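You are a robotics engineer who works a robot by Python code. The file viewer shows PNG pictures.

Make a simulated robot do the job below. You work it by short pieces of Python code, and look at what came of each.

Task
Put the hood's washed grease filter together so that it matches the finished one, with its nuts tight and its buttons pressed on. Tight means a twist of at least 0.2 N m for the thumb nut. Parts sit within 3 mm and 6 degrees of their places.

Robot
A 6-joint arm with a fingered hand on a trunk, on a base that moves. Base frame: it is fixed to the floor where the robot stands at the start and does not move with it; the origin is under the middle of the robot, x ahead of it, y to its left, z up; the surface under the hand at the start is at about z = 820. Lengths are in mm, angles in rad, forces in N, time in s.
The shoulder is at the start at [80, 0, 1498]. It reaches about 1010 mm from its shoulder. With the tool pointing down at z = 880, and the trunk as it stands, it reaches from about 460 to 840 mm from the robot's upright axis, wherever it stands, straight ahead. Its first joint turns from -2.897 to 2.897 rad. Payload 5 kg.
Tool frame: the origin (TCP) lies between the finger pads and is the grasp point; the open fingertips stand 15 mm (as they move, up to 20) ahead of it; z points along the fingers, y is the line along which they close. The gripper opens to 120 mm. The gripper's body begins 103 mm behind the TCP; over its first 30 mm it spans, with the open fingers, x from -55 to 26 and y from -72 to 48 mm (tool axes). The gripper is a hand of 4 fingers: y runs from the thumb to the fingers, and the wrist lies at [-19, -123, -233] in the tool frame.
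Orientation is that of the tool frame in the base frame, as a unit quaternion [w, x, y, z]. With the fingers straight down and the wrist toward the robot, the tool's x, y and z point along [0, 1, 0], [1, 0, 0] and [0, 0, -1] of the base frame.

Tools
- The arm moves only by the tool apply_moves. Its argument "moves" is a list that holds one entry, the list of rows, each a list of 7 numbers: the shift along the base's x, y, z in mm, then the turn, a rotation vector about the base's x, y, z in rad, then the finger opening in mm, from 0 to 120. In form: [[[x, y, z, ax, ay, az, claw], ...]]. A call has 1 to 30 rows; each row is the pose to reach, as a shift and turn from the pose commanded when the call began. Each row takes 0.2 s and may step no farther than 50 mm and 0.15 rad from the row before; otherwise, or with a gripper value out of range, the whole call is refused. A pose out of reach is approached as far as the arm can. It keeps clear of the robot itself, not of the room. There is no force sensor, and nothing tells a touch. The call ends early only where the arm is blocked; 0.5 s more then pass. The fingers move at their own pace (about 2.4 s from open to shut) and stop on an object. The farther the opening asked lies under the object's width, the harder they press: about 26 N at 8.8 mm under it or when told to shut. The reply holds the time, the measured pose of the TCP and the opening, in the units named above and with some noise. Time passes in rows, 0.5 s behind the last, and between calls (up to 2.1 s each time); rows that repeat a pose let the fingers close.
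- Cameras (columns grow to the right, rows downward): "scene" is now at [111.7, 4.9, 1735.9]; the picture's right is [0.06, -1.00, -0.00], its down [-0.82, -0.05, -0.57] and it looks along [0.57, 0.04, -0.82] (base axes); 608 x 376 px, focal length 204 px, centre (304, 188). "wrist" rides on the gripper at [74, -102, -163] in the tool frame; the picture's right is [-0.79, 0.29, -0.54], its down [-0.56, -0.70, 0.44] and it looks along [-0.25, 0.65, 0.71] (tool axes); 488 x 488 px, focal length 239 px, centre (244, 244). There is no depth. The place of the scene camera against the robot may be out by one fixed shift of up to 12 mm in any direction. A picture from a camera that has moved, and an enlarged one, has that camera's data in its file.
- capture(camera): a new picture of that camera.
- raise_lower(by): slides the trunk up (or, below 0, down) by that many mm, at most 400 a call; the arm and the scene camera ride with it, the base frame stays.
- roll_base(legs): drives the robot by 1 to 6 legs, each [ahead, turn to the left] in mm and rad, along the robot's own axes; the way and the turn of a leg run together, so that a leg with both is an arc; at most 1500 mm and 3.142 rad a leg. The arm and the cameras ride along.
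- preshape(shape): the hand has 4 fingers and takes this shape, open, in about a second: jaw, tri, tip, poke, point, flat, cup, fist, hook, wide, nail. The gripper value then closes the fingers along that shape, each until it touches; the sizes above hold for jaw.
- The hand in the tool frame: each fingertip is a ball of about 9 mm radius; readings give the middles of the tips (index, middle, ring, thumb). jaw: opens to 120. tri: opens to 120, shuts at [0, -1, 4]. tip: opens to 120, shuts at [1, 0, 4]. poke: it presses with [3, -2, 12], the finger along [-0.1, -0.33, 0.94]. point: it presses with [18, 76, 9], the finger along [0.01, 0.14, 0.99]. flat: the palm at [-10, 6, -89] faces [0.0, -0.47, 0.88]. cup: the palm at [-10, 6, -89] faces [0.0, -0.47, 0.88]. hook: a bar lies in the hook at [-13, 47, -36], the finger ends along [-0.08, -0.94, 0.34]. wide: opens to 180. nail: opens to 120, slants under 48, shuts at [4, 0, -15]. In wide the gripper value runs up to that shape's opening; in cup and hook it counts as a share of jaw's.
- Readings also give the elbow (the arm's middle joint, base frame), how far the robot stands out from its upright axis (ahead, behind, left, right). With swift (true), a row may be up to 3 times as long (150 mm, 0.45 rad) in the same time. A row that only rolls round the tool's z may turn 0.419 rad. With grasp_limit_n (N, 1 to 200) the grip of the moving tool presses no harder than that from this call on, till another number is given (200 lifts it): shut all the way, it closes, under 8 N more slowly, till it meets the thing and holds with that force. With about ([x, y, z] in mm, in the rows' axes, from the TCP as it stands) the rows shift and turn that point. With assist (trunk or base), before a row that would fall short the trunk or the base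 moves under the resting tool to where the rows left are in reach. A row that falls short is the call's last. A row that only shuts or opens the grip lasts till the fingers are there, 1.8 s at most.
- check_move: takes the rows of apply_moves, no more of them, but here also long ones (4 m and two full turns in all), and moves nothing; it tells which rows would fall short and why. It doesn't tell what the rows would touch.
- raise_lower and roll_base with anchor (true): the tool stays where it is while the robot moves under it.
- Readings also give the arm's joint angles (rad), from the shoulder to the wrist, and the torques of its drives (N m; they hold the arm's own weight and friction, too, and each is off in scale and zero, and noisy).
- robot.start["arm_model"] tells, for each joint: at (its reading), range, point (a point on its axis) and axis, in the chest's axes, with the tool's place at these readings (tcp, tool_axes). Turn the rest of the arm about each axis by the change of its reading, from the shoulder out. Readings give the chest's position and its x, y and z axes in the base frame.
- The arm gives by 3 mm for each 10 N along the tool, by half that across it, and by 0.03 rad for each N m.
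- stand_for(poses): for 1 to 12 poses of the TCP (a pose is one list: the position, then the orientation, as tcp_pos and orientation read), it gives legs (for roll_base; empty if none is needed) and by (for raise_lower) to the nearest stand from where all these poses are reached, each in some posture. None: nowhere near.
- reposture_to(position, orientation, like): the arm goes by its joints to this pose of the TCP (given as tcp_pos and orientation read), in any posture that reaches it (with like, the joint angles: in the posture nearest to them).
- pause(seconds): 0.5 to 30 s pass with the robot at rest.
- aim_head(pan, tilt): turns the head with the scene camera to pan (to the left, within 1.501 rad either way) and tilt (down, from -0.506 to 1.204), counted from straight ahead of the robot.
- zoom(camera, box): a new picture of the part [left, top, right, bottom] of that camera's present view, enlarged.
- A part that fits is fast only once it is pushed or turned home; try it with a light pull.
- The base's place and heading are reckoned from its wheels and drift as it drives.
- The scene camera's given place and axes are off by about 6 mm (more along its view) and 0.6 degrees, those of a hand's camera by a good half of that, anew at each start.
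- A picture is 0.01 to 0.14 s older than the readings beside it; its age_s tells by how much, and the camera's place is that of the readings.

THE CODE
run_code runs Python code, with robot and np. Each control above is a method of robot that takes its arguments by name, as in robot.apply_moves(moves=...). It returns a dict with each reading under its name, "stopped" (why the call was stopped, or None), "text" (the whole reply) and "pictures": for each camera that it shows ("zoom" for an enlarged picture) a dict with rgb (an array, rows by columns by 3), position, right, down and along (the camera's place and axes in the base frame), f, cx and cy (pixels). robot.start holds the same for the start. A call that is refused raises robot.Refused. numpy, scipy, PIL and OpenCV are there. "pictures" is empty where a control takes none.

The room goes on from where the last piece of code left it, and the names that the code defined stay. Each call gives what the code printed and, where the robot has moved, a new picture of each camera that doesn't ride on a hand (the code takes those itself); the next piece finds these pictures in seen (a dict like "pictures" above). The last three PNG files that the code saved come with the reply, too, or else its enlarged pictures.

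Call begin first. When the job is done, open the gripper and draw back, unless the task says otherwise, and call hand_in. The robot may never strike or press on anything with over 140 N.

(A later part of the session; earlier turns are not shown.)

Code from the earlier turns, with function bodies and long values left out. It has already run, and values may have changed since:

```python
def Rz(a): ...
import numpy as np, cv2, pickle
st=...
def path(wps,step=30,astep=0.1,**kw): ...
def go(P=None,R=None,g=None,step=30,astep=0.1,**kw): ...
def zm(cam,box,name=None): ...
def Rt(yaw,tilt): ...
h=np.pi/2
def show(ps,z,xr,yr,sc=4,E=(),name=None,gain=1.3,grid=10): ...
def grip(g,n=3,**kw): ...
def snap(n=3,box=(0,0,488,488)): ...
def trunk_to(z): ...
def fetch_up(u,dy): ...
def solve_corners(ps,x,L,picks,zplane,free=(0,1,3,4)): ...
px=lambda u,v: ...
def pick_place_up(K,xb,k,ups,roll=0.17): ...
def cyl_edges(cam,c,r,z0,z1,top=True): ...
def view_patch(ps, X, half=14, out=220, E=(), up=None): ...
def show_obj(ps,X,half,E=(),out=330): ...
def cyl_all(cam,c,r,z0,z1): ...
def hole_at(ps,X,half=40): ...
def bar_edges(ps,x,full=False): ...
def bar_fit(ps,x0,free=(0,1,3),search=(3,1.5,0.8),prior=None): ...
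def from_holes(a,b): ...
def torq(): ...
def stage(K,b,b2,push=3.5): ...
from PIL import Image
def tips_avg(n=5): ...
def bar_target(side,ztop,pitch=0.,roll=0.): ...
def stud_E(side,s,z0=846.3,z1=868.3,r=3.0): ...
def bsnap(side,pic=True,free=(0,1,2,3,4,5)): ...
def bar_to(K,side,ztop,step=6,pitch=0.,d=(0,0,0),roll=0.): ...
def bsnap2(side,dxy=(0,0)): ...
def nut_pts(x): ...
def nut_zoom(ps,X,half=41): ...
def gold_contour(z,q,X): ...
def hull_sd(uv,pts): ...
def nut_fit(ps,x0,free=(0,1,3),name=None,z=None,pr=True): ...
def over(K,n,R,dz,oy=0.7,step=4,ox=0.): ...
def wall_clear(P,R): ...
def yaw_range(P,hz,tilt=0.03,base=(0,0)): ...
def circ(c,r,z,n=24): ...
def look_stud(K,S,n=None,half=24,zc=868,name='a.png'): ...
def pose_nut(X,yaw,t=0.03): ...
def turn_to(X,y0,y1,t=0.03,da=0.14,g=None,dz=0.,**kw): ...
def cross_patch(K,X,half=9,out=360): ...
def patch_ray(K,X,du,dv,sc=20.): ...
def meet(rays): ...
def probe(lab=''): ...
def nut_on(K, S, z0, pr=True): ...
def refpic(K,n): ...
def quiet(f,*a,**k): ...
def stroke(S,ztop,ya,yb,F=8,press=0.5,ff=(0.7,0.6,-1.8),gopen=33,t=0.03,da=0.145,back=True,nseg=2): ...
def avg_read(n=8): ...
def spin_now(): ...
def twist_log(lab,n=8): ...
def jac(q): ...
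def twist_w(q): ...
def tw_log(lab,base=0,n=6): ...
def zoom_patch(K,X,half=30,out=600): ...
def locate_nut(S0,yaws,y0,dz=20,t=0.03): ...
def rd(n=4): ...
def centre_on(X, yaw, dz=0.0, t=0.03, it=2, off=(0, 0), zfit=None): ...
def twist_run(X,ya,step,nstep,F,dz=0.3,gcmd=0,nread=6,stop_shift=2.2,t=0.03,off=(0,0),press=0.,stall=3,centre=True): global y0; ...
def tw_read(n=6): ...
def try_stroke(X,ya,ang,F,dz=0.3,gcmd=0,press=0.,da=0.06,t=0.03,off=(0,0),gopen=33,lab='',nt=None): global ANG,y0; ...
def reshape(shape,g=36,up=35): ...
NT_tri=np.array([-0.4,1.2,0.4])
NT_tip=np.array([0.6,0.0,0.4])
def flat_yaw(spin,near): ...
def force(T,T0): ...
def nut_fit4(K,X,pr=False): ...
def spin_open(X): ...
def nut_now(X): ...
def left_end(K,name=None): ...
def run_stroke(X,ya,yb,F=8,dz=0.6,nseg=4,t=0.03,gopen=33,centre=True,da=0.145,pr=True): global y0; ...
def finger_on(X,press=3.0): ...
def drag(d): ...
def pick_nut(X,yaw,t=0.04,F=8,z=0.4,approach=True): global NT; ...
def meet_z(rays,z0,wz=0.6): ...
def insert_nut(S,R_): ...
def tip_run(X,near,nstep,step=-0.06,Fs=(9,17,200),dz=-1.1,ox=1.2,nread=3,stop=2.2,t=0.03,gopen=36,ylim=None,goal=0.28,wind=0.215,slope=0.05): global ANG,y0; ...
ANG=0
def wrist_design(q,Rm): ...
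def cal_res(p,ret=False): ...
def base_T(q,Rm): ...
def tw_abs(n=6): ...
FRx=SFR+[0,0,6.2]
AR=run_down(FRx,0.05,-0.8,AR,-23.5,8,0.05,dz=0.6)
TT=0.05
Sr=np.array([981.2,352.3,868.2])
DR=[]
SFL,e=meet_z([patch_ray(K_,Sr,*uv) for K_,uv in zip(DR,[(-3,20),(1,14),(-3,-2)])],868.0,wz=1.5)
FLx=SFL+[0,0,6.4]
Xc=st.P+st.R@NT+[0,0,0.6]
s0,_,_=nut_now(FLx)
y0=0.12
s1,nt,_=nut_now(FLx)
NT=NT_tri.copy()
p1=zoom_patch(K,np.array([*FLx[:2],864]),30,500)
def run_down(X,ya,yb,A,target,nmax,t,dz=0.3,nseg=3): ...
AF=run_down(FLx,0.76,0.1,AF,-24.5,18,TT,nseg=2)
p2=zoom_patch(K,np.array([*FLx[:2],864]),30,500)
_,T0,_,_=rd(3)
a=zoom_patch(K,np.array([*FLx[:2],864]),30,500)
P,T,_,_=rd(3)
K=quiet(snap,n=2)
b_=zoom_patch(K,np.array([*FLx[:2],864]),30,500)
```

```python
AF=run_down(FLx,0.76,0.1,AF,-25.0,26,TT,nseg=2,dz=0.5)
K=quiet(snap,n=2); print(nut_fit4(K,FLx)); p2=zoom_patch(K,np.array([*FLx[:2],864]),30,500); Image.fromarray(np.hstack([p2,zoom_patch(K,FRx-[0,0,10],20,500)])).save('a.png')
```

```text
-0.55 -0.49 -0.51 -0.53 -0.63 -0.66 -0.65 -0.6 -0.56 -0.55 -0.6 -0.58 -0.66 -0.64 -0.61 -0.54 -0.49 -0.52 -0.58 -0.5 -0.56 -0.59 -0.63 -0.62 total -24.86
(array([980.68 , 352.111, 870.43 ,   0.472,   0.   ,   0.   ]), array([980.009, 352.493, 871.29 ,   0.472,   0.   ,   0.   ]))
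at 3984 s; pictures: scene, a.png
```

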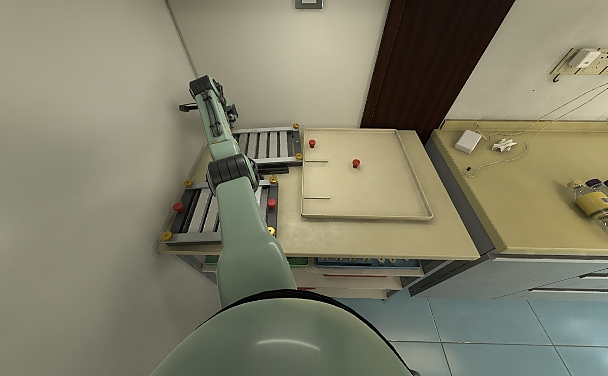

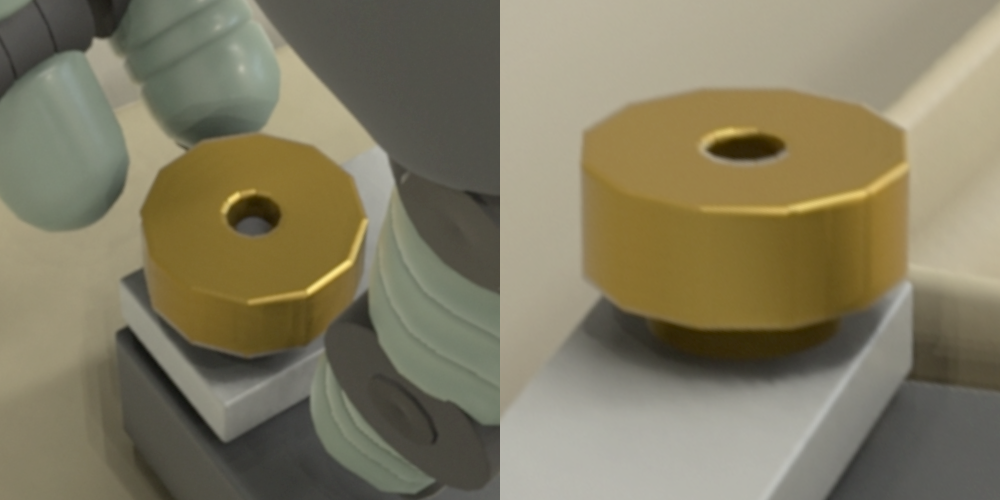

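```python
FLx[2]=870.6
for i in range(7):
    d=run_stroke(FLx,0.76,0.1,F=9,nseg=3,t=TT,dz=0.4); AF+=d
    if d>-0.36: break
print(AF,FLx)
K=quiet(snap,n=2); p2=zoom_patch(K,np.array([*FLx[:2],864]),30,500); Image.fromarray(np.hstack([p2,zoom_patch(K,FRx-[0,0,10],20,500)])).save('a.png')
```

```text
turned -0.59 [(np.float64(0.07), [-0.3, 0.5]), (np.float64(-0.02), [-0.1, 0.5]), (np.float64(0.02), [-0.2, 0.5])]
turned -0.52 [(np.float64(0.14), [-0.6, 1.4]), (np.float64(0.0), [-0.5, 1.3]), (np.float64(-0.0), [-0.1, 1.6])]
turned -0.50 [(np.float64(0.14), [-1.3, 0.4]), (np.float64(0.01), [-0.8, 0.0]), (np.float64(0.01), [-0.5, -0.6])]
turned -0.12 [(np.float64(0.19), [-0.6, 1.5]), (np.float64(0.11), [1.2, 1.3]), (np.float64(0.24), [-0.9, 1.3])]
-26.596567586855258 [980.705 352.517 870.324]
at 4032 s; pictures: scene, a.png
```

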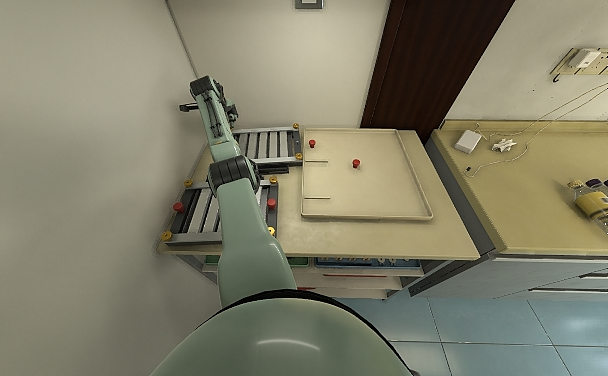

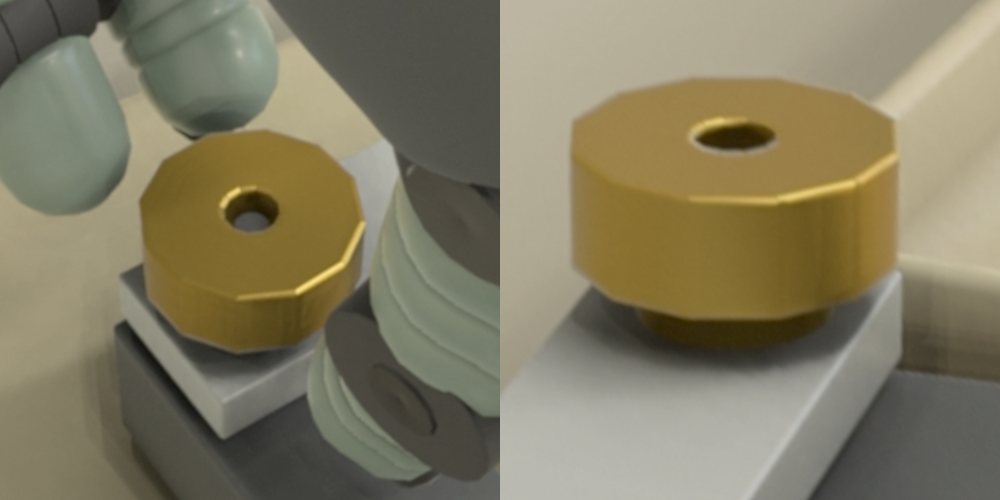

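```python
def tip_run(X,near,nstep,step=-0.06,Fs=(9,17,200),dz=-1.1,ox=1.2,nread=4,stop=2.2,t=0.03,gopen=36,ylim=None,goal=0.28,wind=0.215):
    global y0,ANG
    s0,Xm=spin_open(X); X[:2]=0.5*X[:2]+0.5*Xm[:2]; ya=flat_yaw(s0,near)
    Xc=st.P+st.R@NT
    turn_to(Xc,y0,ya,t=t); y0=ya
    if (Xc-X)[2]>10: centre_on(X,ya,dz=8,it=1,t=t,off=(ox,0))
    centre_on(X,ya,dz=dz,it=3,t=t,off=(ox,0)); good=False
    for i in range(8):
        K=quiet(snap,n=3); Pe,Re=K[0]['tool']; n,m=nut_fit4(K,X); nt=Re.T@(n[:3]-Pe); e=nt-(NT+[ox,0,dz])
        if abs(e[0])<0.45 and abs(e[1])<1.3 and -0.7<e[2]<0.45: good=True; break
        go(st.P+st.R@(e*[0.7,0.5,0.7]),quiet=True)
    s0=n[3]; NTo=NT+[ox,0,0]; Xc=st.P+st.R@NTo; Rc=st.R.copy()
    print('start yaw',round(ya,3),'spin',round(s0,3),'in tool',np.round(nt,1),'ok' if good else 'NOT CENTRED')
    if not good: Image.fromarray(nut_fit.im).save('a.png'); return 0,[]
    B,T0=tw_abs(5); sp=None; tot=0; L=[]; why='steps'; popped=False; ws=[]
    for k in range(-len(Fs)+1,nstep+1):
        if k<=0: quiet(grip,0,grasp_limit_n=Fs[k+len(Fs)-1])
        else:
            if ylim is not None and (y0+step-ylim)*np.sign(step)>0: why='range'; break
            wp=[]
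            for j in (1,2):
                R_=Rz(y0-ya+step*j/2)@Rc; wp.append((Xc-R_@NTo,R_,None))
            path(wp,quiet=True); y0+=step
        ft=np.array(st.last['fingertips'])
        if ft[3,0]>7 or ft[0,1]-ft[3,1]<31: popped=True; why='slipped off'; break
        v,T=tw_abs(nread if k>0 else 1)
        ft=np.array(st.last['fingertips'])
        if ft[3,0]>7 or ft[0,1]-ft[3,1]<31: popped=True; why='slipped off'; break
        s,nt,K=nut_now(X); sp=s if sp is None else sp
        d=(s-sp+np.pi/12)%(np.pi/6)-np.pi/12; tot+=d; sp=s; dl=nt[0]-(ft[0,0]+ft[3,0])/2; Fh=st.R.T@force(T,T0)
        L.append(v); ws.append(abs(y0-ya-tot))
        print('%5.2f nut %6.3f twist %6.3f'%(y0-ya,tot,v),'F',np.round(Fh,1),'in tool',np.round(nt[:2],1),'off line %.1f'%dl,'tips x',ft[0,0],ft[3,0])
        if abs(dl)>stop or ft[3,0]>4.5: why='drift'; break
        if k>2 and np.mean(L[-3:])*-np.sign(step)>goal: why='goal'; break
        if k>2 and min(ws[-1],ws[-2]+0.03)>wind: why='wind-up'; break
    im=nut_fit.im
    if popped:
        quiet(grip,0,grasp_limit_n=4); go(st.P+[0,0,22],step=4,quiet=True)
    quiet(grip,gopen)
    s1,Xm=spin_open(X); d=tot+(s1-s0-tot+np.pi/12)%(np.pi/6)-np.pi/12; ANG+=d
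    print('ended by',why,'| d %.3f ANG %.3f spin %.3f zero %.3f'%(d,ANG,s1,B),'nut at',np.round(Xm[:2],1)); Image.fromarray(np.hstack([im,nut_fit.im])).save('a.png'); return d,L
turn_to(st.P+st.R@NT,y0,0.4,t=TT); y0=0.4
reshape('tip',36); NT=NT_tip.copy(); ANG=0; FLx[2]=870.3
tip_run(FLx,0.6,13,t=0.045,ylim=0.08);
```

```text
tip [[1.0, 27.3, 3.9], [-11.4, -3.6, -56.2], [-33.9, -7.6, -66.3], [-0.1, -28.4, 3.0]]
start yaw 0.666 spin 0.403 in tool [ 1.8  1.1 -0.7] ok
 0.00 nut  0.000 twist  0.138 F [ 0.5 -0.3 -0.6] in tool [2.2 0.1] off line 1.5 tips x 1.5 -0.1
 0.00 nut  0.003 twist -0.073 F [ 1.1 -0.3 -1. ] in tool [ 2.7 -0.1] off line 1.5 tips x 1.2 1.1
 0.00 nut  0.038 twist -0.069 F [-0.1  0.8 -1.2] in tool [2.5 0.2] off line 1.0 tips x 3.5 -0.6
Traceback (most recent call last):
  File "code192", line 6, in nut_now
    K=quiet(snap,n=1); Pe,Re=K[0]['tool']; n,m=nut_fit4(K,[*(Pe+Re@NT)[:2],X[2]]); return n[3],Re.T@(n[:3]-Pe),K
                                               ~~~~~~~~^^^^^^^^^^^^^^^^^^^^^^^^^^
  File "code192", line 2, in nut_fit4
    n=nut_fit(K,[*X,0,0,0],pr=False); z=nut_fit.z; m=nut_fit(K,n,free=(0,1,2,3),z=z,pr=pr); n[3]=m[3]; return n,m
  File "code153", line 24, in nut_fit
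    x0=np.array(x0,float); z=z or nut_zoom(ps,x0[:3]); q=C(z); c=gold_contour(z,q,x0[:3])[::2]; free=list(free); best=None
                                                                 ~~~~~~~~~~~~^^^^^^^^^^^^
  File "code153", line 19, in gold_contour
    c=max(cs,key=lambda c:cv2.pointPolygonTest(c,(float(c0[0]),float(c0[1])),True))
ValueError: max() iterable argument is empty
at 4059 s; pictures: scene, 12371_zoom.png, 12379_zoom.png, 12380_zoom.png
```

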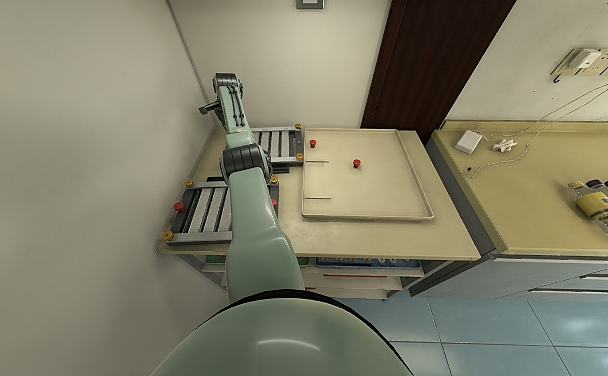

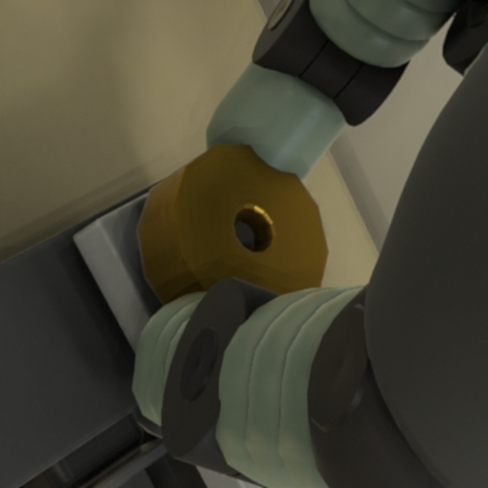

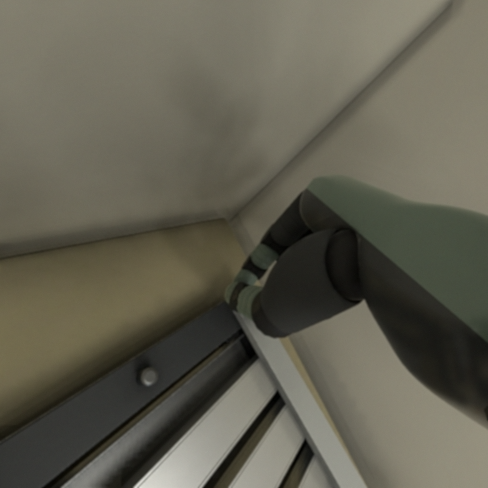

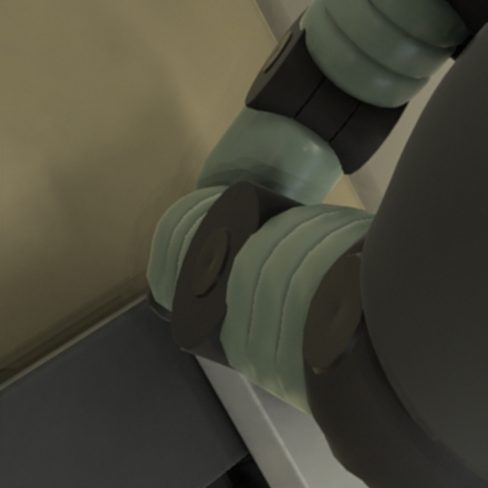

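```python
r=robot.pause(seconds=0.5); print(r['fingertips'],r['tcp_pos'],st.P,y0)
quiet(grip,0,grasp_limit_n=4); go(st.P+[0,0,35],step=4,quiet=True); quiet(grip,36)
go(np.array([930,270,925.]),Rt(0.2,0.05),step=20,quiet=True)
go(np.array([880,200,940.]),Rt(0.0,0.05),step=20,quiet=True); y0=0.
K=snap(); Image.fromarray(K[0]['rgb']).resize((976,976)).save('w.png')
show(K,870.5,(740,1060),(-20,420),sc=2.2,name='a.png',grid=20)
zm('scene',[190,105,430,235],'s.png');
```

```text
[[3.4, 12.1, 4.1], [-12.0, -3.7, -56.9], [-33.9, -8.2, -67.2], [5.1, -5.8, 3.0]] [979.0, 356.4, 871.5] [982.91  351.242 874.603] 0.606458493693316
tool [879.  200.6 935.8] cmd-tool [ 1.  -0.6  4.2] rot [-0.001 -0.005  0.002] gap 32.5
at 4068 s; pictures: scene, w.png, a.png, s.png
```

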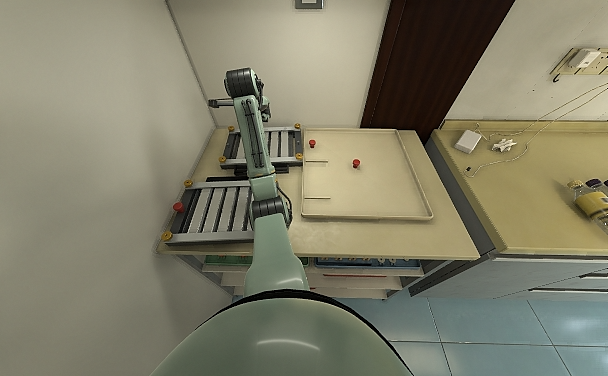

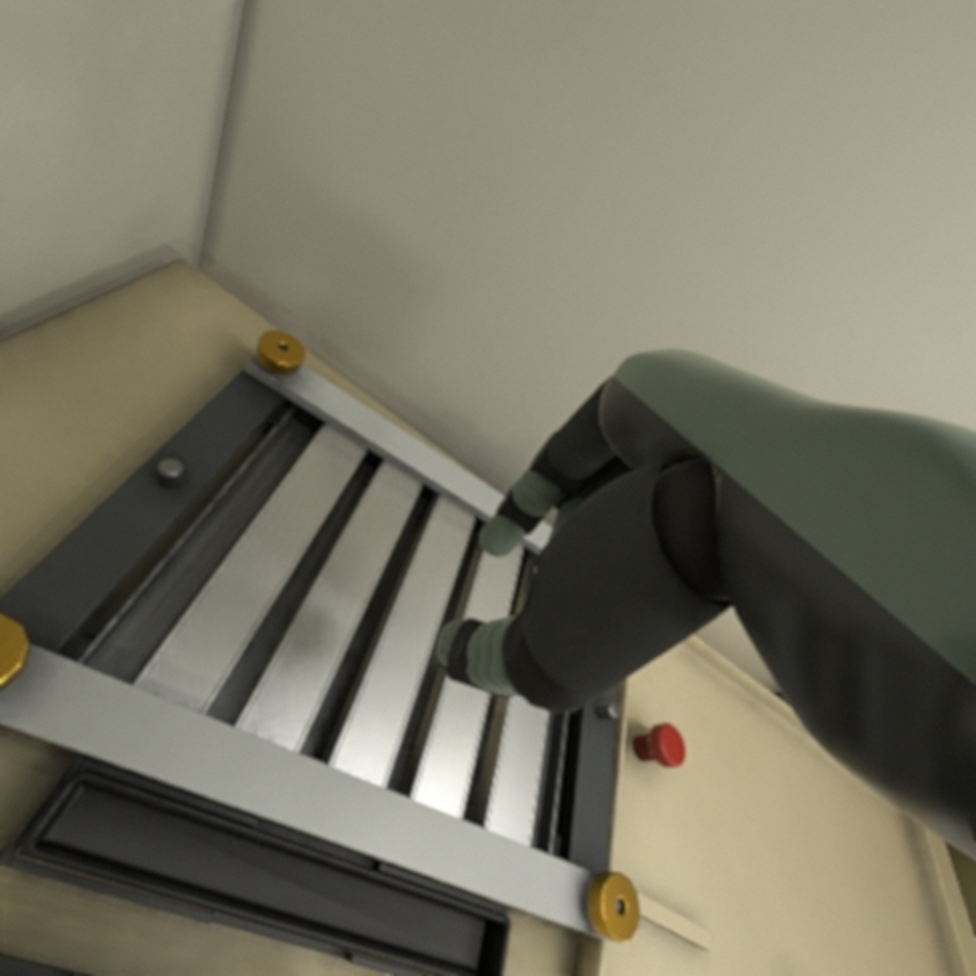

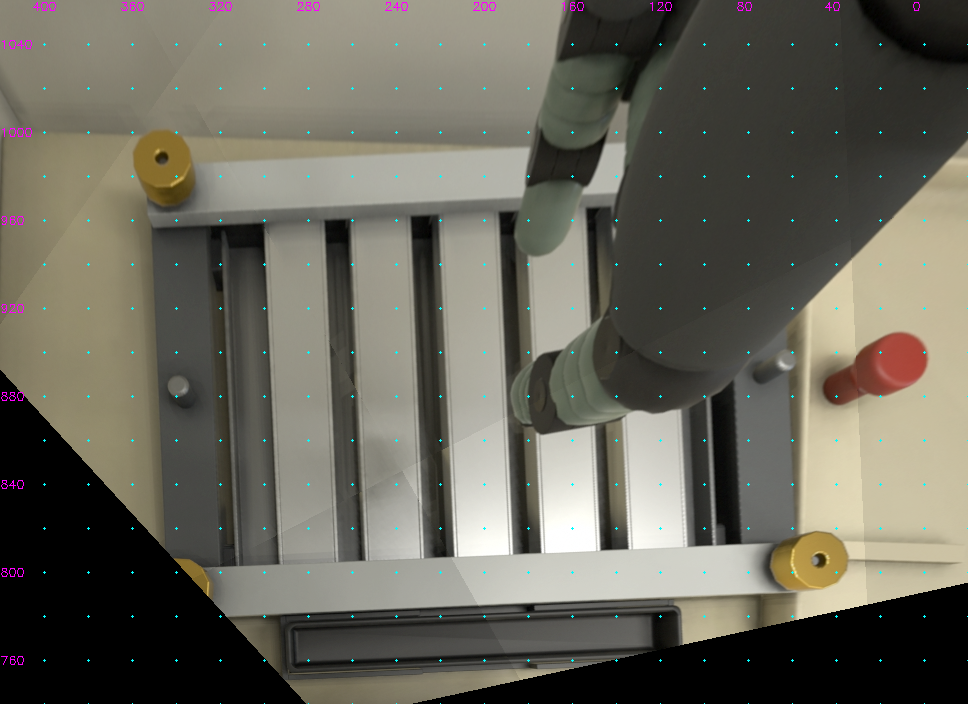

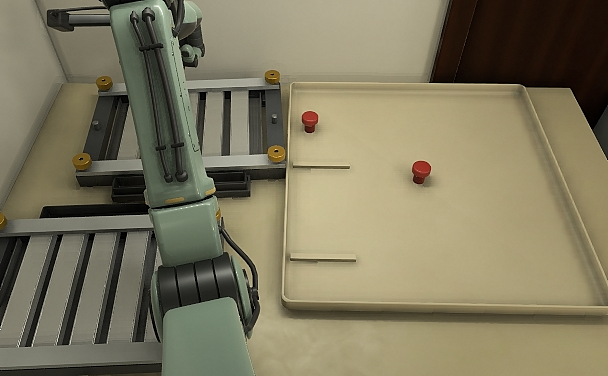

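```python
TT=0.05; FLx=np.array([988.5,346.5,870.5])
go(*pose_nut(FLx+[-25,-30,45],0.35,TT),step=25,quiet=True); go(*pose_nut(FLx+[0,0,22],0.35,TT),step=8,quiet=True); y0=0.35
X=locate_nut(FLx,(0.35,0.1,0.7),y0,dz=22,t=TT); y0=0.7
K=quiet(snap,n=3); n,m=nut_fit4(K,FLx,pr=True); FLx[:2]=n[:2]
Xc=FLx+[0,0,22]; E=[]
for k in range(11):
    if k: turn_to(Xc,y0,y0-0.06,t=TT,da=0.03); y0-=0.06
    P,T,_,_=rd(4); E.append(st.R.T@(P-st.P)); print(round(y0,2),np.round(E[-1],1),np.round(st.last['joint angles'],2)[[0,1,3]],st.last['chest position'][2])
```

```text
nut top [987.13 346.98 873.06] [0.14, 0.45, 0.5] spin [np.float64(0.306), np.float64(0.307), np.float64(0.315)]
nut [987.78 347.17 871.52] [0.31 0.   0.  ] inl 189 / 252
0.7 [ 1.7 -0.9  3.9] [-0.29  1.29  0.48] 1162.7
0.64 [ 0.3 -1.2  4.3] [-0.3   1.27  0.53] 1162.7
0.58 [0.1 0.1 5.5] [-0.3   1.25  0.57] 1162.7
0.52 [-0.1 -1.   4.8] [-0.31  1.23  0.61] 1162.7
0.46 [-1.3 -0.7  4.2] [-0.32  1.22  0.64] 1162.7
0.4 [-0.3 -0.8  3.7] [-0.34  1.21  0.66] 1162.7
0.34 [-0.5 -1.3  3.9] [-0.34  1.2   0.68] 1162.7
0.28 [ 1.3 -1.   3.5] [-0.35  1.2   0.69] 1162.7
0.22 [ 1.5 -0.9  4. ] [-0.36  1.19  0.69] 1162.7
0.16 [-0.5 -0.3  4.6] [-0.37  1.2   0.69] 1162.7
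0.1 [-0.3 -1.   4.5] [-0.38  1.2   0.68] 1162.7
at 4106 s; pictures: scene, a.png
```

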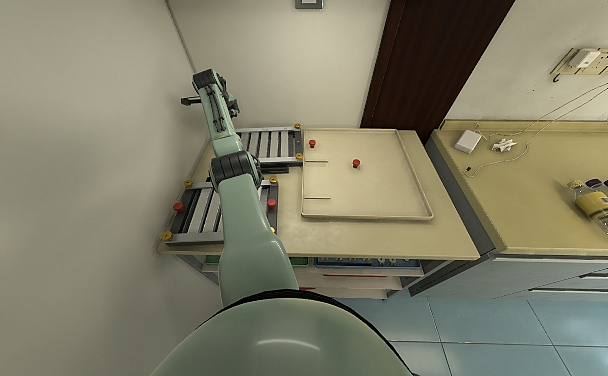

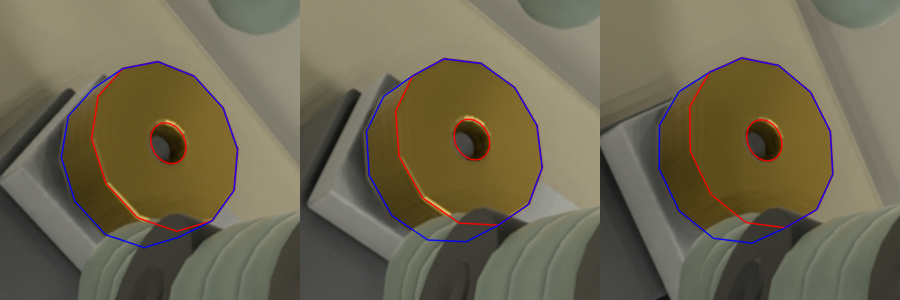

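```python
def spin_above(X,t,n=3):
    Xc=st.P+st.R@NT; K=quiet(snap,n=1); hgt=(K[0]['tool'][0]+K[0]['tool'][1]@NT-X)[2]
    if hgt<24: go(st.P+[0,0,27-hgt],step=8,quiet=True)
    S=[];XY=[]
    for i in range(n):
        K=quiet(snap,n=2); n_,m=nut_fit4(K,X); S.append(n_[3]); XY.append(n_[:2])
    s=np.angle(np.mean(np.exp(12j*np.array(S))))/12%(np.pi/6); X[:2]=np.mean(XY,0); return s
def tip_run(X,near,nstep,step=-0.06,Fs=(9,17,200),dz=-1.1,ox=1.4,nread=4,stop=2.2,t=0.03,gopen=36,ylim=None,goal=0.28,wind=0.2,lead=-0.035):
    global y0,ANG
    s0=spin_above(X,t); ya=flat_yaw(s0,near)+lead
    turn_to(st.P+st.R@NT,y0,ya,t=t); y0=ya
    centre_on(X,ya,dz=8,it=1,t=t,off=(ox,0)); centre_on(X,ya,dz=dz,it=3,t=t,off=(ox,0)); good=False
    for i in range(8):
        K=quiet(snap,n=3); Pe,Re=K[0]['tool']; n,m=nut_fit4(K,X); nt=Re.T@(n[:3]-Pe); e=nt-(NT+[ox,0,dz])
        if abs(e[0])<0.45 and abs(e[1])<1.3 and -0.7<e[2]<0.45: good=True; break
        go(st.P+st.R@(e*[0.7,0.5,0.7]),quiet=True)
    NTo=NT+[ox,0,0]; Xc=st.P+st.R@NTo; Rc=st.R.copy()
    print('start yaw',round(ya,3),'spin',round(s0,3),'(near view',round(n[3],3),') in tool',np.round(nt,1),'ok' if good else 'NOT CENTRED')
    if not good: Image.fromarray(nut_fit.im).save('a.png'); return 0,[]
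    B,T0=tw_abs(5); sp=None; tot=0; L=[]; why='steps'; popped=False; ws=[]; im=nut_fit.im
    def off_now():
        ft=np.array(st.last['fingertips']); return ft[3,0]>6 or ft[0,1]-ft[3,1]<33
    for k in range(-len(Fs)+1,nstep+1):
        if k<=0: quiet(grip,0,grasp_limit_n=Fs[k+len(Fs)-1])
        else:
            if ylim is not None and (y0+step-ylim)*np.sign(step)>0: why='range'; break
            wp=[]
            for j in (1,2):
                R_=Rz(y0-ya+step*j/2)@Rc; wp.append((Xc-R_@NTo,R_,None))
            path(wp,quiet=True); y0+=step
        if off_now(): popped=True; break
        v,T=tw_abs(nread if k>0 else (3 if k<0 else 0))
        if off_now(): popped=True; break
        try: s,nt,K=nut_now(X)
        except Exception: popped=True; break
        ft=np.array(st.last['fingertips']); sp=s if sp is None else sp; im=nut_fit.im
        d=(s-sp+np.pi/12)%(np.pi/6)-np.pi/12; tot+=d; sp=s; dl=nt[0]-(ft[0,0]+ft[3,0])/2; Fh=st.R.T@force(T,T0)
        L.append(v); ws.append(abs(y0-ya-tot))
        print('%5.2f nut %6.3f twist %6.3f'%(y0-ya,tot,v),'F',np.round(Fh,1),'in tool',np.round(nt[:2],1),'off line %.1f'%dl,'tips x',ft[0,0],ft[3,0])
        if abs(dl)>4: popped=True; break
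        if k<0 and v<-0.085: why='on a corner'; break
        if abs(dl)>stop or ft[3,0]>4.5: why='drift'; break
        if k>2 and np.mean(L[-3:])*-np.sign(step)>goal: why='goal'; break
        if k>2 and min(ws[-1],ws[-2]+0.03)>wind: why='wind-up'; break
    if popped:
        why='SLIPPED OFF'; quiet(grip,0,grasp_limit_n=4); go(st.P+[0,0,25],step=4,quiet=True)
    quiet(grip,gopen)
    if popped: print(why); Image.fromarray(im).save('a.png'); return None,L
    s1=spin_above(X,t); d=tot+(s1-s0-tot+np.pi/12)%(np.pi/6)-np.pi/12; ANG+=d
    print('ended by',why,'| d %.3f ANG %.3f spin %.3f zero %.3f'%(d,ANG,s1,B),'nut at',np.round(X[:2],1)); Image.fromarray(np.hstack([im,nut_fit.im])).save('a.png'); return d,L
FLx[2]=870.6; ANG=0
tip_run(FLx,0.6,13,t=0.045,ylim=0.06);
```

```text
start yaw 0.542 spin 0.315 (near view 0.307 ) in tool [ 1.8 -0.5 -1.3] ok
 0.00 nut  0.000 twist -0.011 F [ 0.8 -1.6 -1. ] in tool [ 2.  -0.7] off line 1.2 tips x 1.6 0.0
 0.00 nut -0.003 twist  0.039 F [ 0.1 -1.2 -1.1] in tool [ 1.8 -0.7] off line 1.2 tips x 1.2 0.0
 0.00 nut -0.002 twist -0.074 F [ 0.1 -1.7 -1. ] in tool [ 1.7 -0.7] off line 1.1 tips x 1.2 0.1
-0.06 nut -0.013 twist  0.075 F [-0.9  1.6 -3.5] in tool [ 1.  -0.5] off line 0.8 tips x 1.0 -0.6
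-0.12 nut -0.023 twist  0.164 F [-1.3  1.4 -4.1] in tool [ 1.3 -0.7] off line 0.8 tips x 1.0 0.0
-0.18 nut -0.135 twist  0.245 F [-1.   3.7 -3.3] in tool [ 2.4 -1.3] off line 1.0 tips x 1.3 1.4
-0.24 nut -0.189 twist  0.162 F [ 0.6  4.3 -2.3] in tool [ 2.1 -1.2] off line 0.8 tips x 1.2 1.4
-0.30 nut -0.183 twist  0.155 F [ 0.   3.1 -2.4] in tool [ 2.  -1.1] off line 1.4 tips x 1.8 -0.5
-0.36 nut -0.290 twist  0.245 F [ 0.3  3.  -2.4] in tool [ 2.8 -1.3] off line 1.1 tips x 1.8 1.7
-0.42 nut -0.345 twist  0.250 F [ 0.8  2.7 -2.2] in tool [ 2.6 -1.2] off line 0.9 tips x 1.8 1.7
-0.48 nut -0.390 twist  0.287 F [-0.5 -0.4 -2.7] in tool [ 2.2 -0.4] off line 1.0 tips x 1.8 0.6
ended by range | d -0.373 ANG -0.373 spin 0.466 zero -0.009 nut at [988.8 346.3]
at 4158 s; pictures: scene, a.png
```

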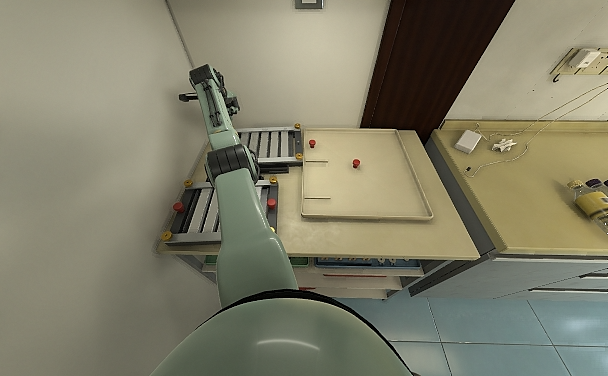

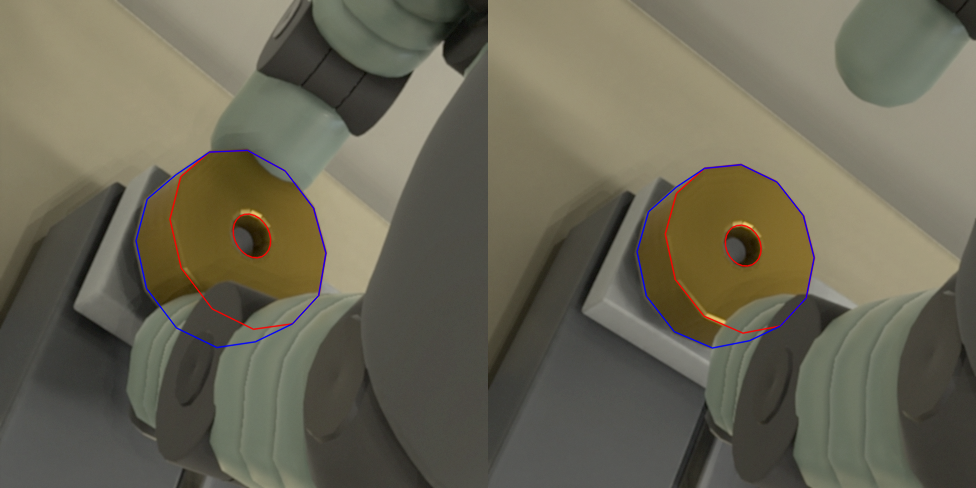

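```python
tip_run(FLx,0.6,7,t=0.045,ylim=0.06,goal=0.285,wind=0.17);
```

```text
start yaw 0.691 spin 0.464 (near view 0.46 ) in tool [ 2.4 -0.  -0.9] ok
 0.00 nut  0.000 twist -0.035 F [ 0.2 -2.5 -0.1] in tool [ 2.5 -0.9] off line 1.2 tips x 2.4 0.1
 0.00 nut -0.006 twist -0.029 F [ 0.4 -2.9 -0.5] in tool [ 2.7 -0.9] off line 2.0 tips x 1.3 0.1
 0.00 nut  0.003 twist -0.046 F [ 2.1 -2.8 -1. ] in tool [ 3.6 -0.1] off line 0.5 tips x 5.5 0.8
-0.06 nut -0.006 twist -0.028 F [ 3.1 -1.5 -1.1] in tool [ 4.1 -0.3] off line 0.2 tips x 5.5 2.3
-0.12 nut -0.015 twist  0.102 F [ 2.2 -0.9  0.2] in tool [ 4.5 -0.1] off line 0.4 tips x 5.5 2.6
-0.18 nut -0.174 twist  0.161 F [ 0.9 -0.2  0.4] in tool [2.1 0. ] off line 0.3 tips x 0.6 3.0
-0.24 nut -0.170 twist  0.143 F [-2.9  0.9 -0.1] in tool [ 1.9 -0.7] off line 0.3 tips x 2.5 0.6
-0.30 nut -0.160 twist  0.181 F [-2.6  1.7 -0.6] in tool [ 1.4 -1. ] off line 0.4 tips x 2.5 -0.5
-0.36 nut -0.177 twist  0.173 F [-3.7  0.9 -1.5] in tool [ 2.2 -0.6] off line 0.8 tips x 2.5 0.3
ended by wind-up | d -0.163 ANG -0.536 spin 0.301 zero -0.020 nut at [989.  345.7]
at 4206 s; pictures: scene, a.png
```

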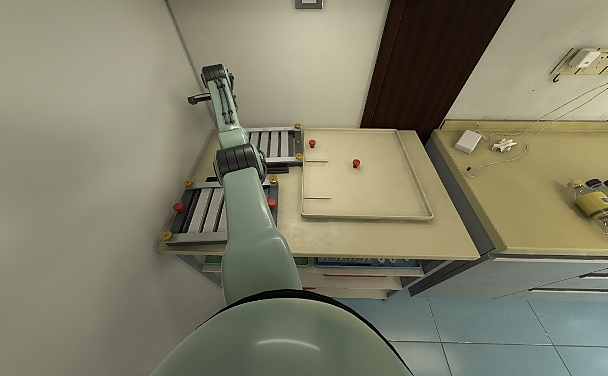

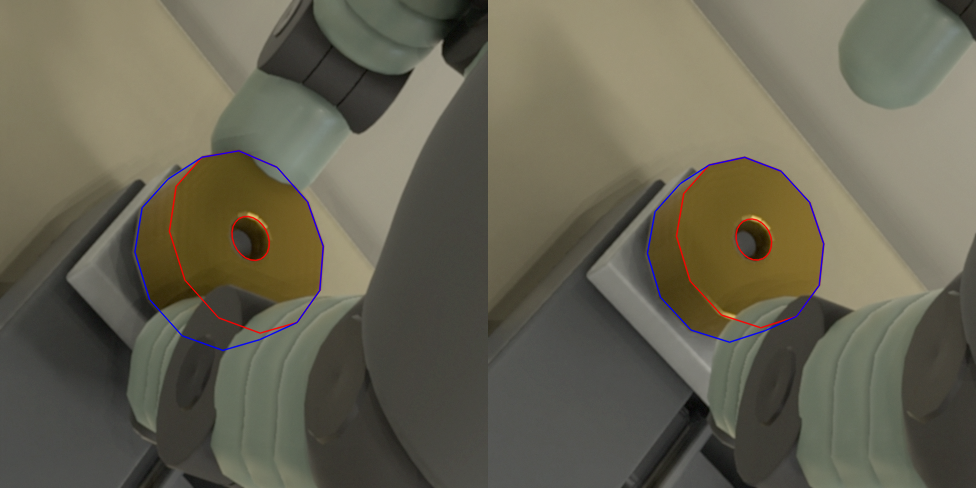

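```python
SPIN=dict(FL=(0.301,0.045)); 
go(np.array([950,250,925.]),Rt(0.1,0.05),step=25,quiet=True); go(np.array([940,80,925.]),Rt(-0.3,0.05),step=25,quiet=True); trunk_to(1200)
r=robot.preshape(shape='tri'); st.g=120; st.last=r; quiet(grip,33); NT=NT_tri.copy(); y0=-0.3
FRx=np.array([1001.,55.7,870.9])
go(*pose_nut(FRx+[-10,0,35],y0,0.05),step=20,quiet=True); go(*pose_nut(FRx+[0,0,27],y0,0.05),step=6,quiet=True)
print(spin_above(FRx,0.05),FRx); print('frame yaw',np.arctan2(FLx[1]-FRx[1],FLx[0]-FRx[0])-h, np.linalg.norm((FLx-FRx)[:2]), wall_clear(FRx,Rt(0.1,0.045)))
for i in range(5):
    d=run_stroke(FRx,0.05,-0.7,F=9,nseg=3,t=0.05,dz=0.4); AR+=d
    if d>-0.42: break
print(AR); Image.fromarray(nut_fit.im).save('a.png')
```

```text
chest [101.7, 41.1, 1195.4] None
0.058655307255928386 [1001.398   54.507  870.9  ]
frame yaw 0.04242818307249996 291.43450831138244 14.674867367858951
turned -0.44 [(np.float64(0.25), [0.1, 1.4]), (np.float64(0.08), [-0.1, 1.6]), (np.float64(-0.02), [0.4, 1.8])]
turned -0.44 [(np.float64(0.25), [0.5, -0.3]), (np.float64(0.05), [0.1, -0.4]), (np.float64(0.01), [0.2, -0.3])]
turned -0.26 [(np.float64(0.22), [-1.0, 0.4]), (np.float64(0.0), [-1.3, 0.7]), (np.float64(0.26), [-2.9, 1.5])]
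-24.675458563347973
at 4256 s; pictures: scene, a.png
```

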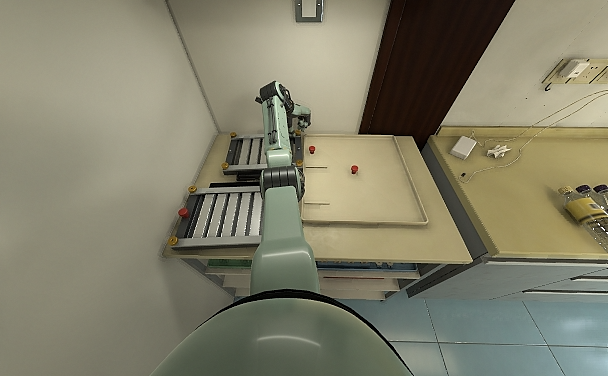

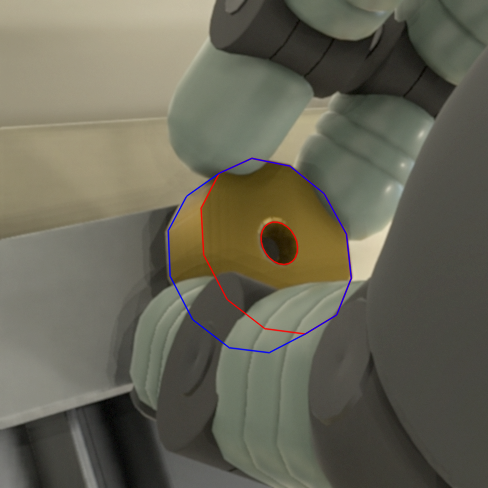

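```python
go(st.P+[0,0,35],step=8,quiet=True); go(np.array([945,60,915.]),Rt(-0.3,0.045),step=20,quiet=True); y0=-0.3
r=robot.preshape(shape='tip'); st.g=120; st.last=r; quiet(grip,36); NT=NT_tip.copy()
go(*pose_nut(FRx+[-8,0,33],y0,0.045),step=20,quiet=True); go(*pose_nut(FRx+[0,0,28],y0,0.045),step=6,quiet=True)
FRx[2]=870.7; ANG=0
tip_run(FRx,-0.1,14,t=0.045,ylim=-0.68,ox=1.2);
```

```text
start yaw -0.301 spin 0.52 (near view 0.516 ) in tool [ 1.5  0.1 -1.1] ok
 0.00 nut  0.000 twist -0.015 F [0.5 1.2 0.2] in tool [1.6 0.4] off line 0.3 tips x 2.3 0.3
 0.00 nut -0.014 twist  0.003 F [ 0.4  0.9 -0.8] in tool [1.6 0.4] off line 1.6 tips x 0.9 -0.8
 0.00 nut -0.016 twist  0.057 F [ 0.5  1.4 -0.1] in tool [1.7 0.4] off line 1.0 tips x 2.3 -0.8
-0.06 nut -0.017 twist  0.028 F [-0.8  0.3 -0.1] in tool [1.6 0.8] off line 0.1 tips x 2.3 0.7
-0.12 nut -0.092 twist  0.143 F [ 0.9  0.7 -1.2] in tool [2.3 0.5] off line 0.3 tips x 2.3 1.7
-0.18 nut -0.150 twist  0.172 F [ 1.7 -0.4 -2.8] in tool [2.2 0.6] off line 0.0 tips x 2.3 2.0
-0.24 nut -0.199 twist  0.176 F [ 1.6  0.2 -2.8] in tool [1.9 0.6] off line 0.3 tips x 2.3 1.0
-0.30 nut -0.249 twist  0.173 F [ 1.7 -0.8 -2.8] in tool [1.7 0.6] off line 0.1 tips x 2.3 1.0
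-0.36 nut -0.311 twist  0.171 F [ 1.1 -1.  -3.3] in tool [1.5 0.8] off line -0.1 tips x 2.3 1.0
ended by range | d -0.287 ANG -0.287 spin 0.233 zero -0.020 nut at [1001.1   54. ]
at 4307 s; pictures: scene, a.png
```

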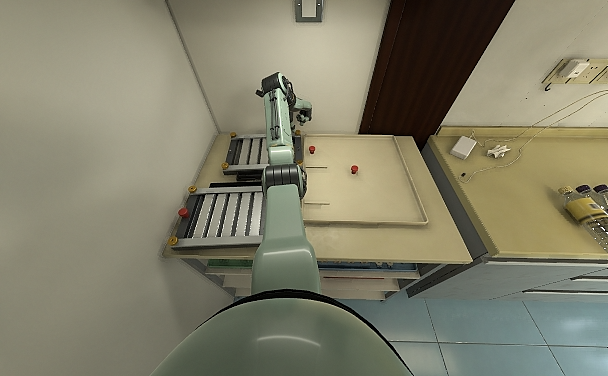

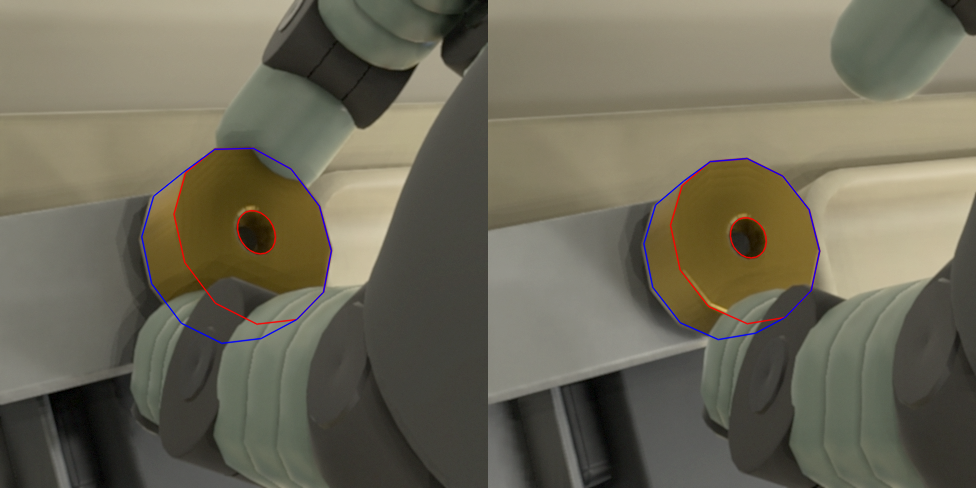

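```python
tip_run(FRx,-0.1,14,t=0.045,ylim=-0.68,ox=1.2);
```

```text
start yaw -0.065 spin 0.232 (near view 0.241 ) in tool [ 1.8 -0.5 -1. ] ok
 0.00 nut  0.000 twist -0.021 F [-0.1  1.5 -0.7] in tool [ 1.8 -0.2] off line 1.6 tips x 1.1 -0.6
 0.00 nut -0.002 twist -0.041 F [-0.   1.7 -0.5] in tool [ 1.8 -0.2] off line 1.1 tips x 1.2 0.2
 0.00 nut -0.006 twist  0.056 F [ 0.2  1.2 -1.9] in tool [2. 0.] off line 0.7 tips x 2.5 0.2
-0.06 nut -0.016 twist  0.099 F [ 0.1  2.  -3.9] in tool [ 1.9 -0. ] off line 0.6 tips x 2.5 0.1
-0.12 nut -0.042 twist  0.151 F [-0.2  2.  -4.7] in tool [ 2.1 -0.3] off line 1.0 tips x 2.5 -0.2
-0.18 nut -0.155 twist  0.248 F [ 0.6  2.8 -4.1] in tool [2.6 0. ] off line 0.6 tips x 2.3 1.8
-0.24 nut -0.194 twist  0.178 F [ 0.   2.4 -4.8] in tool [2.3 0.2] off line 0.6 tips x 2.3 1.1
-0.30 nut -0.245 twist  0.240 F [ 0.1  4.8 -4.6] in tool [ 2.4 -0.4] off line 1.0 tips x 2.3 0.6
-0.36 nut -0.306 twist  0.221 F [-0.5  3.2 -5.5] in tool [ 2.5 -0.3] off line 1.0 tips x 2.3 0.6
-0.42 nut -0.358 twist  0.219 F [-0.6  2.9 -4.3] in tool [ 2.6 -0.7] off line 1.4 tips x 2.3 0.1
-0.48 nut -0.408 twist  0.180 F [-0.9  3.1 -4.7] in tool [ 2.8 -0.9] off line 1.6 tips x 2.3 0.1
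-0.54 nut -0.463 twist  0.177 F [-1.   3.1 -4.7] in tool [ 2.6 -0.9] off line 1.4 tips x 2.3 0.1
-0.60 nut -0.576 twist  0.246 F [-1.2  2.2 -6.7] in tool [ 2.8 -0.9] off line 1.2 tips x 1.0 2.1
ended by range | d -0.542 ANG -0.830 spin 0.213 zero -0.003 nut at [1001.7   54. ]
at 4365 s; pictures: scene, a.png
```

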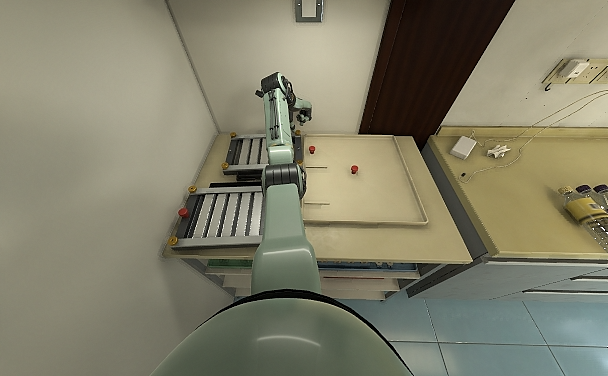

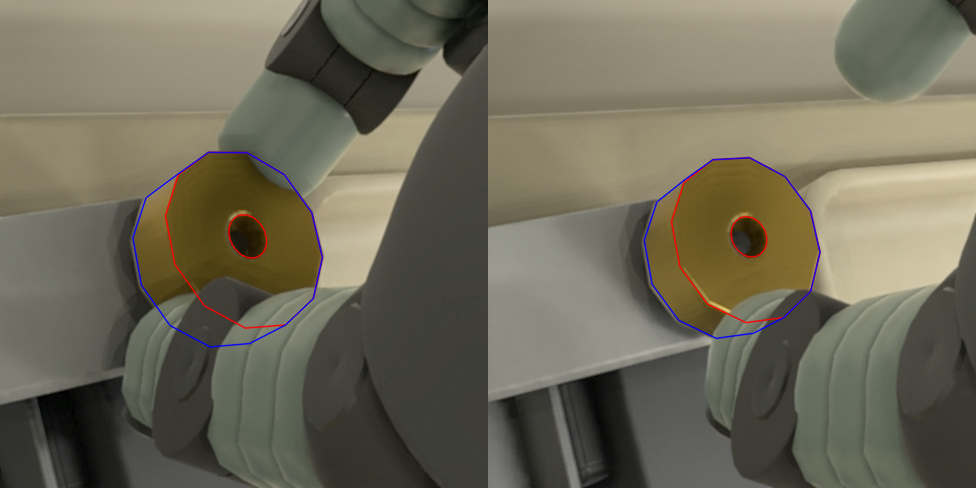

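```python
tip_run(FRx,-0.1,14,t=0.045,ylim=-0.68,ox=1.2);
```

```text
start yaw -0.083 spin 0.214 (near view 0.22 ) in tool [ 2.1 -1.1 -0.8] ok
 0.00 nut  0.000 twist -0.022 F [-0.2  0.3 -0.5] in tool [ 2.1 -1.1] off line 2.1 tips x 0.6 -0.6
 0.00 nut -0.007 twist  0.006 F [-0.1  0.2 -0. ] in tool [ 2.1 -1.1] off line 1.8 tips x 0.6 0.1
 0.00 nut  0.116 twist  0.163 F [-4.5 -2.   0.1] in tool [ 0.4 -0.6] off line -0.2 tips x 3.0 -1.8
-0.06 nut -0.025 twist  0.225 F [-1.5  0.1  0.5] in tool [ 2.9 -0.8] off line -1.2 tips x 5.9 2.3
-0.12 nut -0.187 twist  0.209 F [-0.1 -0.3 -0.3] in tool [ 1.9 -0.1] off line -0.6 tips x 2.1 3.0
-0.18 nut -0.187 twist  0.148 F [-0.7 -0.1 -0.2] in tool [ 1.3 -0.5] off line -0.3 tips x 2.1 1.1
-0.24 nut -0.199 twist  0.059 F [-1.5  0.6 -1.9] in tool [ 1.  -0.8] off line -0.3 tips x 2.1 0.6
SLIPPED OFF
at 4409 s; pictures: scene, a.png
```

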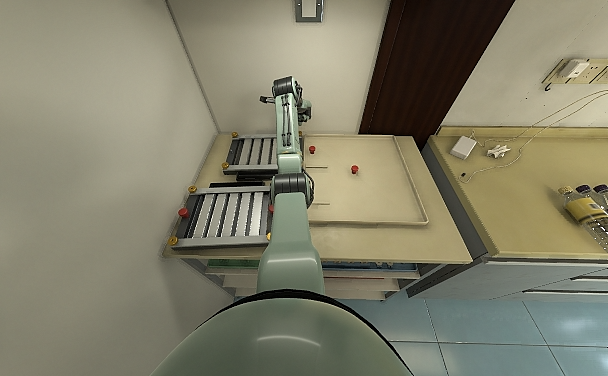

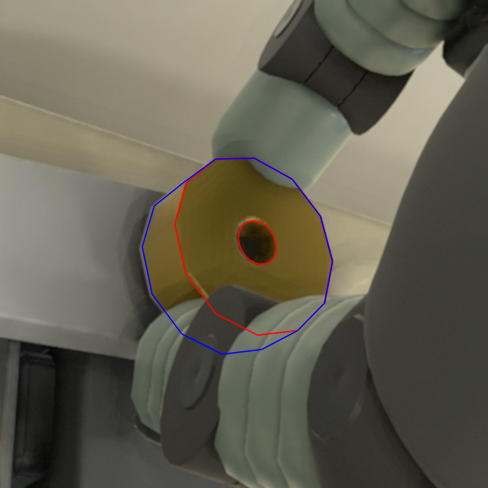

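```python
print(y0,st.P,st.last['tcp_pos'])
go(st.P+[-15,0,8],quiet=True)
K=snap(); show(K,870.7,(940,1060),(-10,120),sc=5,name='b.png')
Xg=FRx.copy()
for i in range(2):
    n,m=nut_fit4(K,Xg,pr=True); Xg[:2]=n[:2]
Image.fromarray(K[0]['rgb']).resize((976,976)).save('w.png')
```

```text
-0.3828642545607279 [1002.316   52.51   892.948] [999.8, 53.3, 895.3]
tool [985.9  52.9 902. ] cmd-tool [ 1.4 -0.4 -1. ] rot [ 0.003 -0.001  0.008] gap 31.8
nut [994.23  48.9  871.07] [0.473 0.    0.   ] inl 195 / 233
nut [994.26  48.92 871.05] [0.476 0.    0.   ] inl 192 / 233
at 4410 s; pictures: scene, b.png, w.png
```

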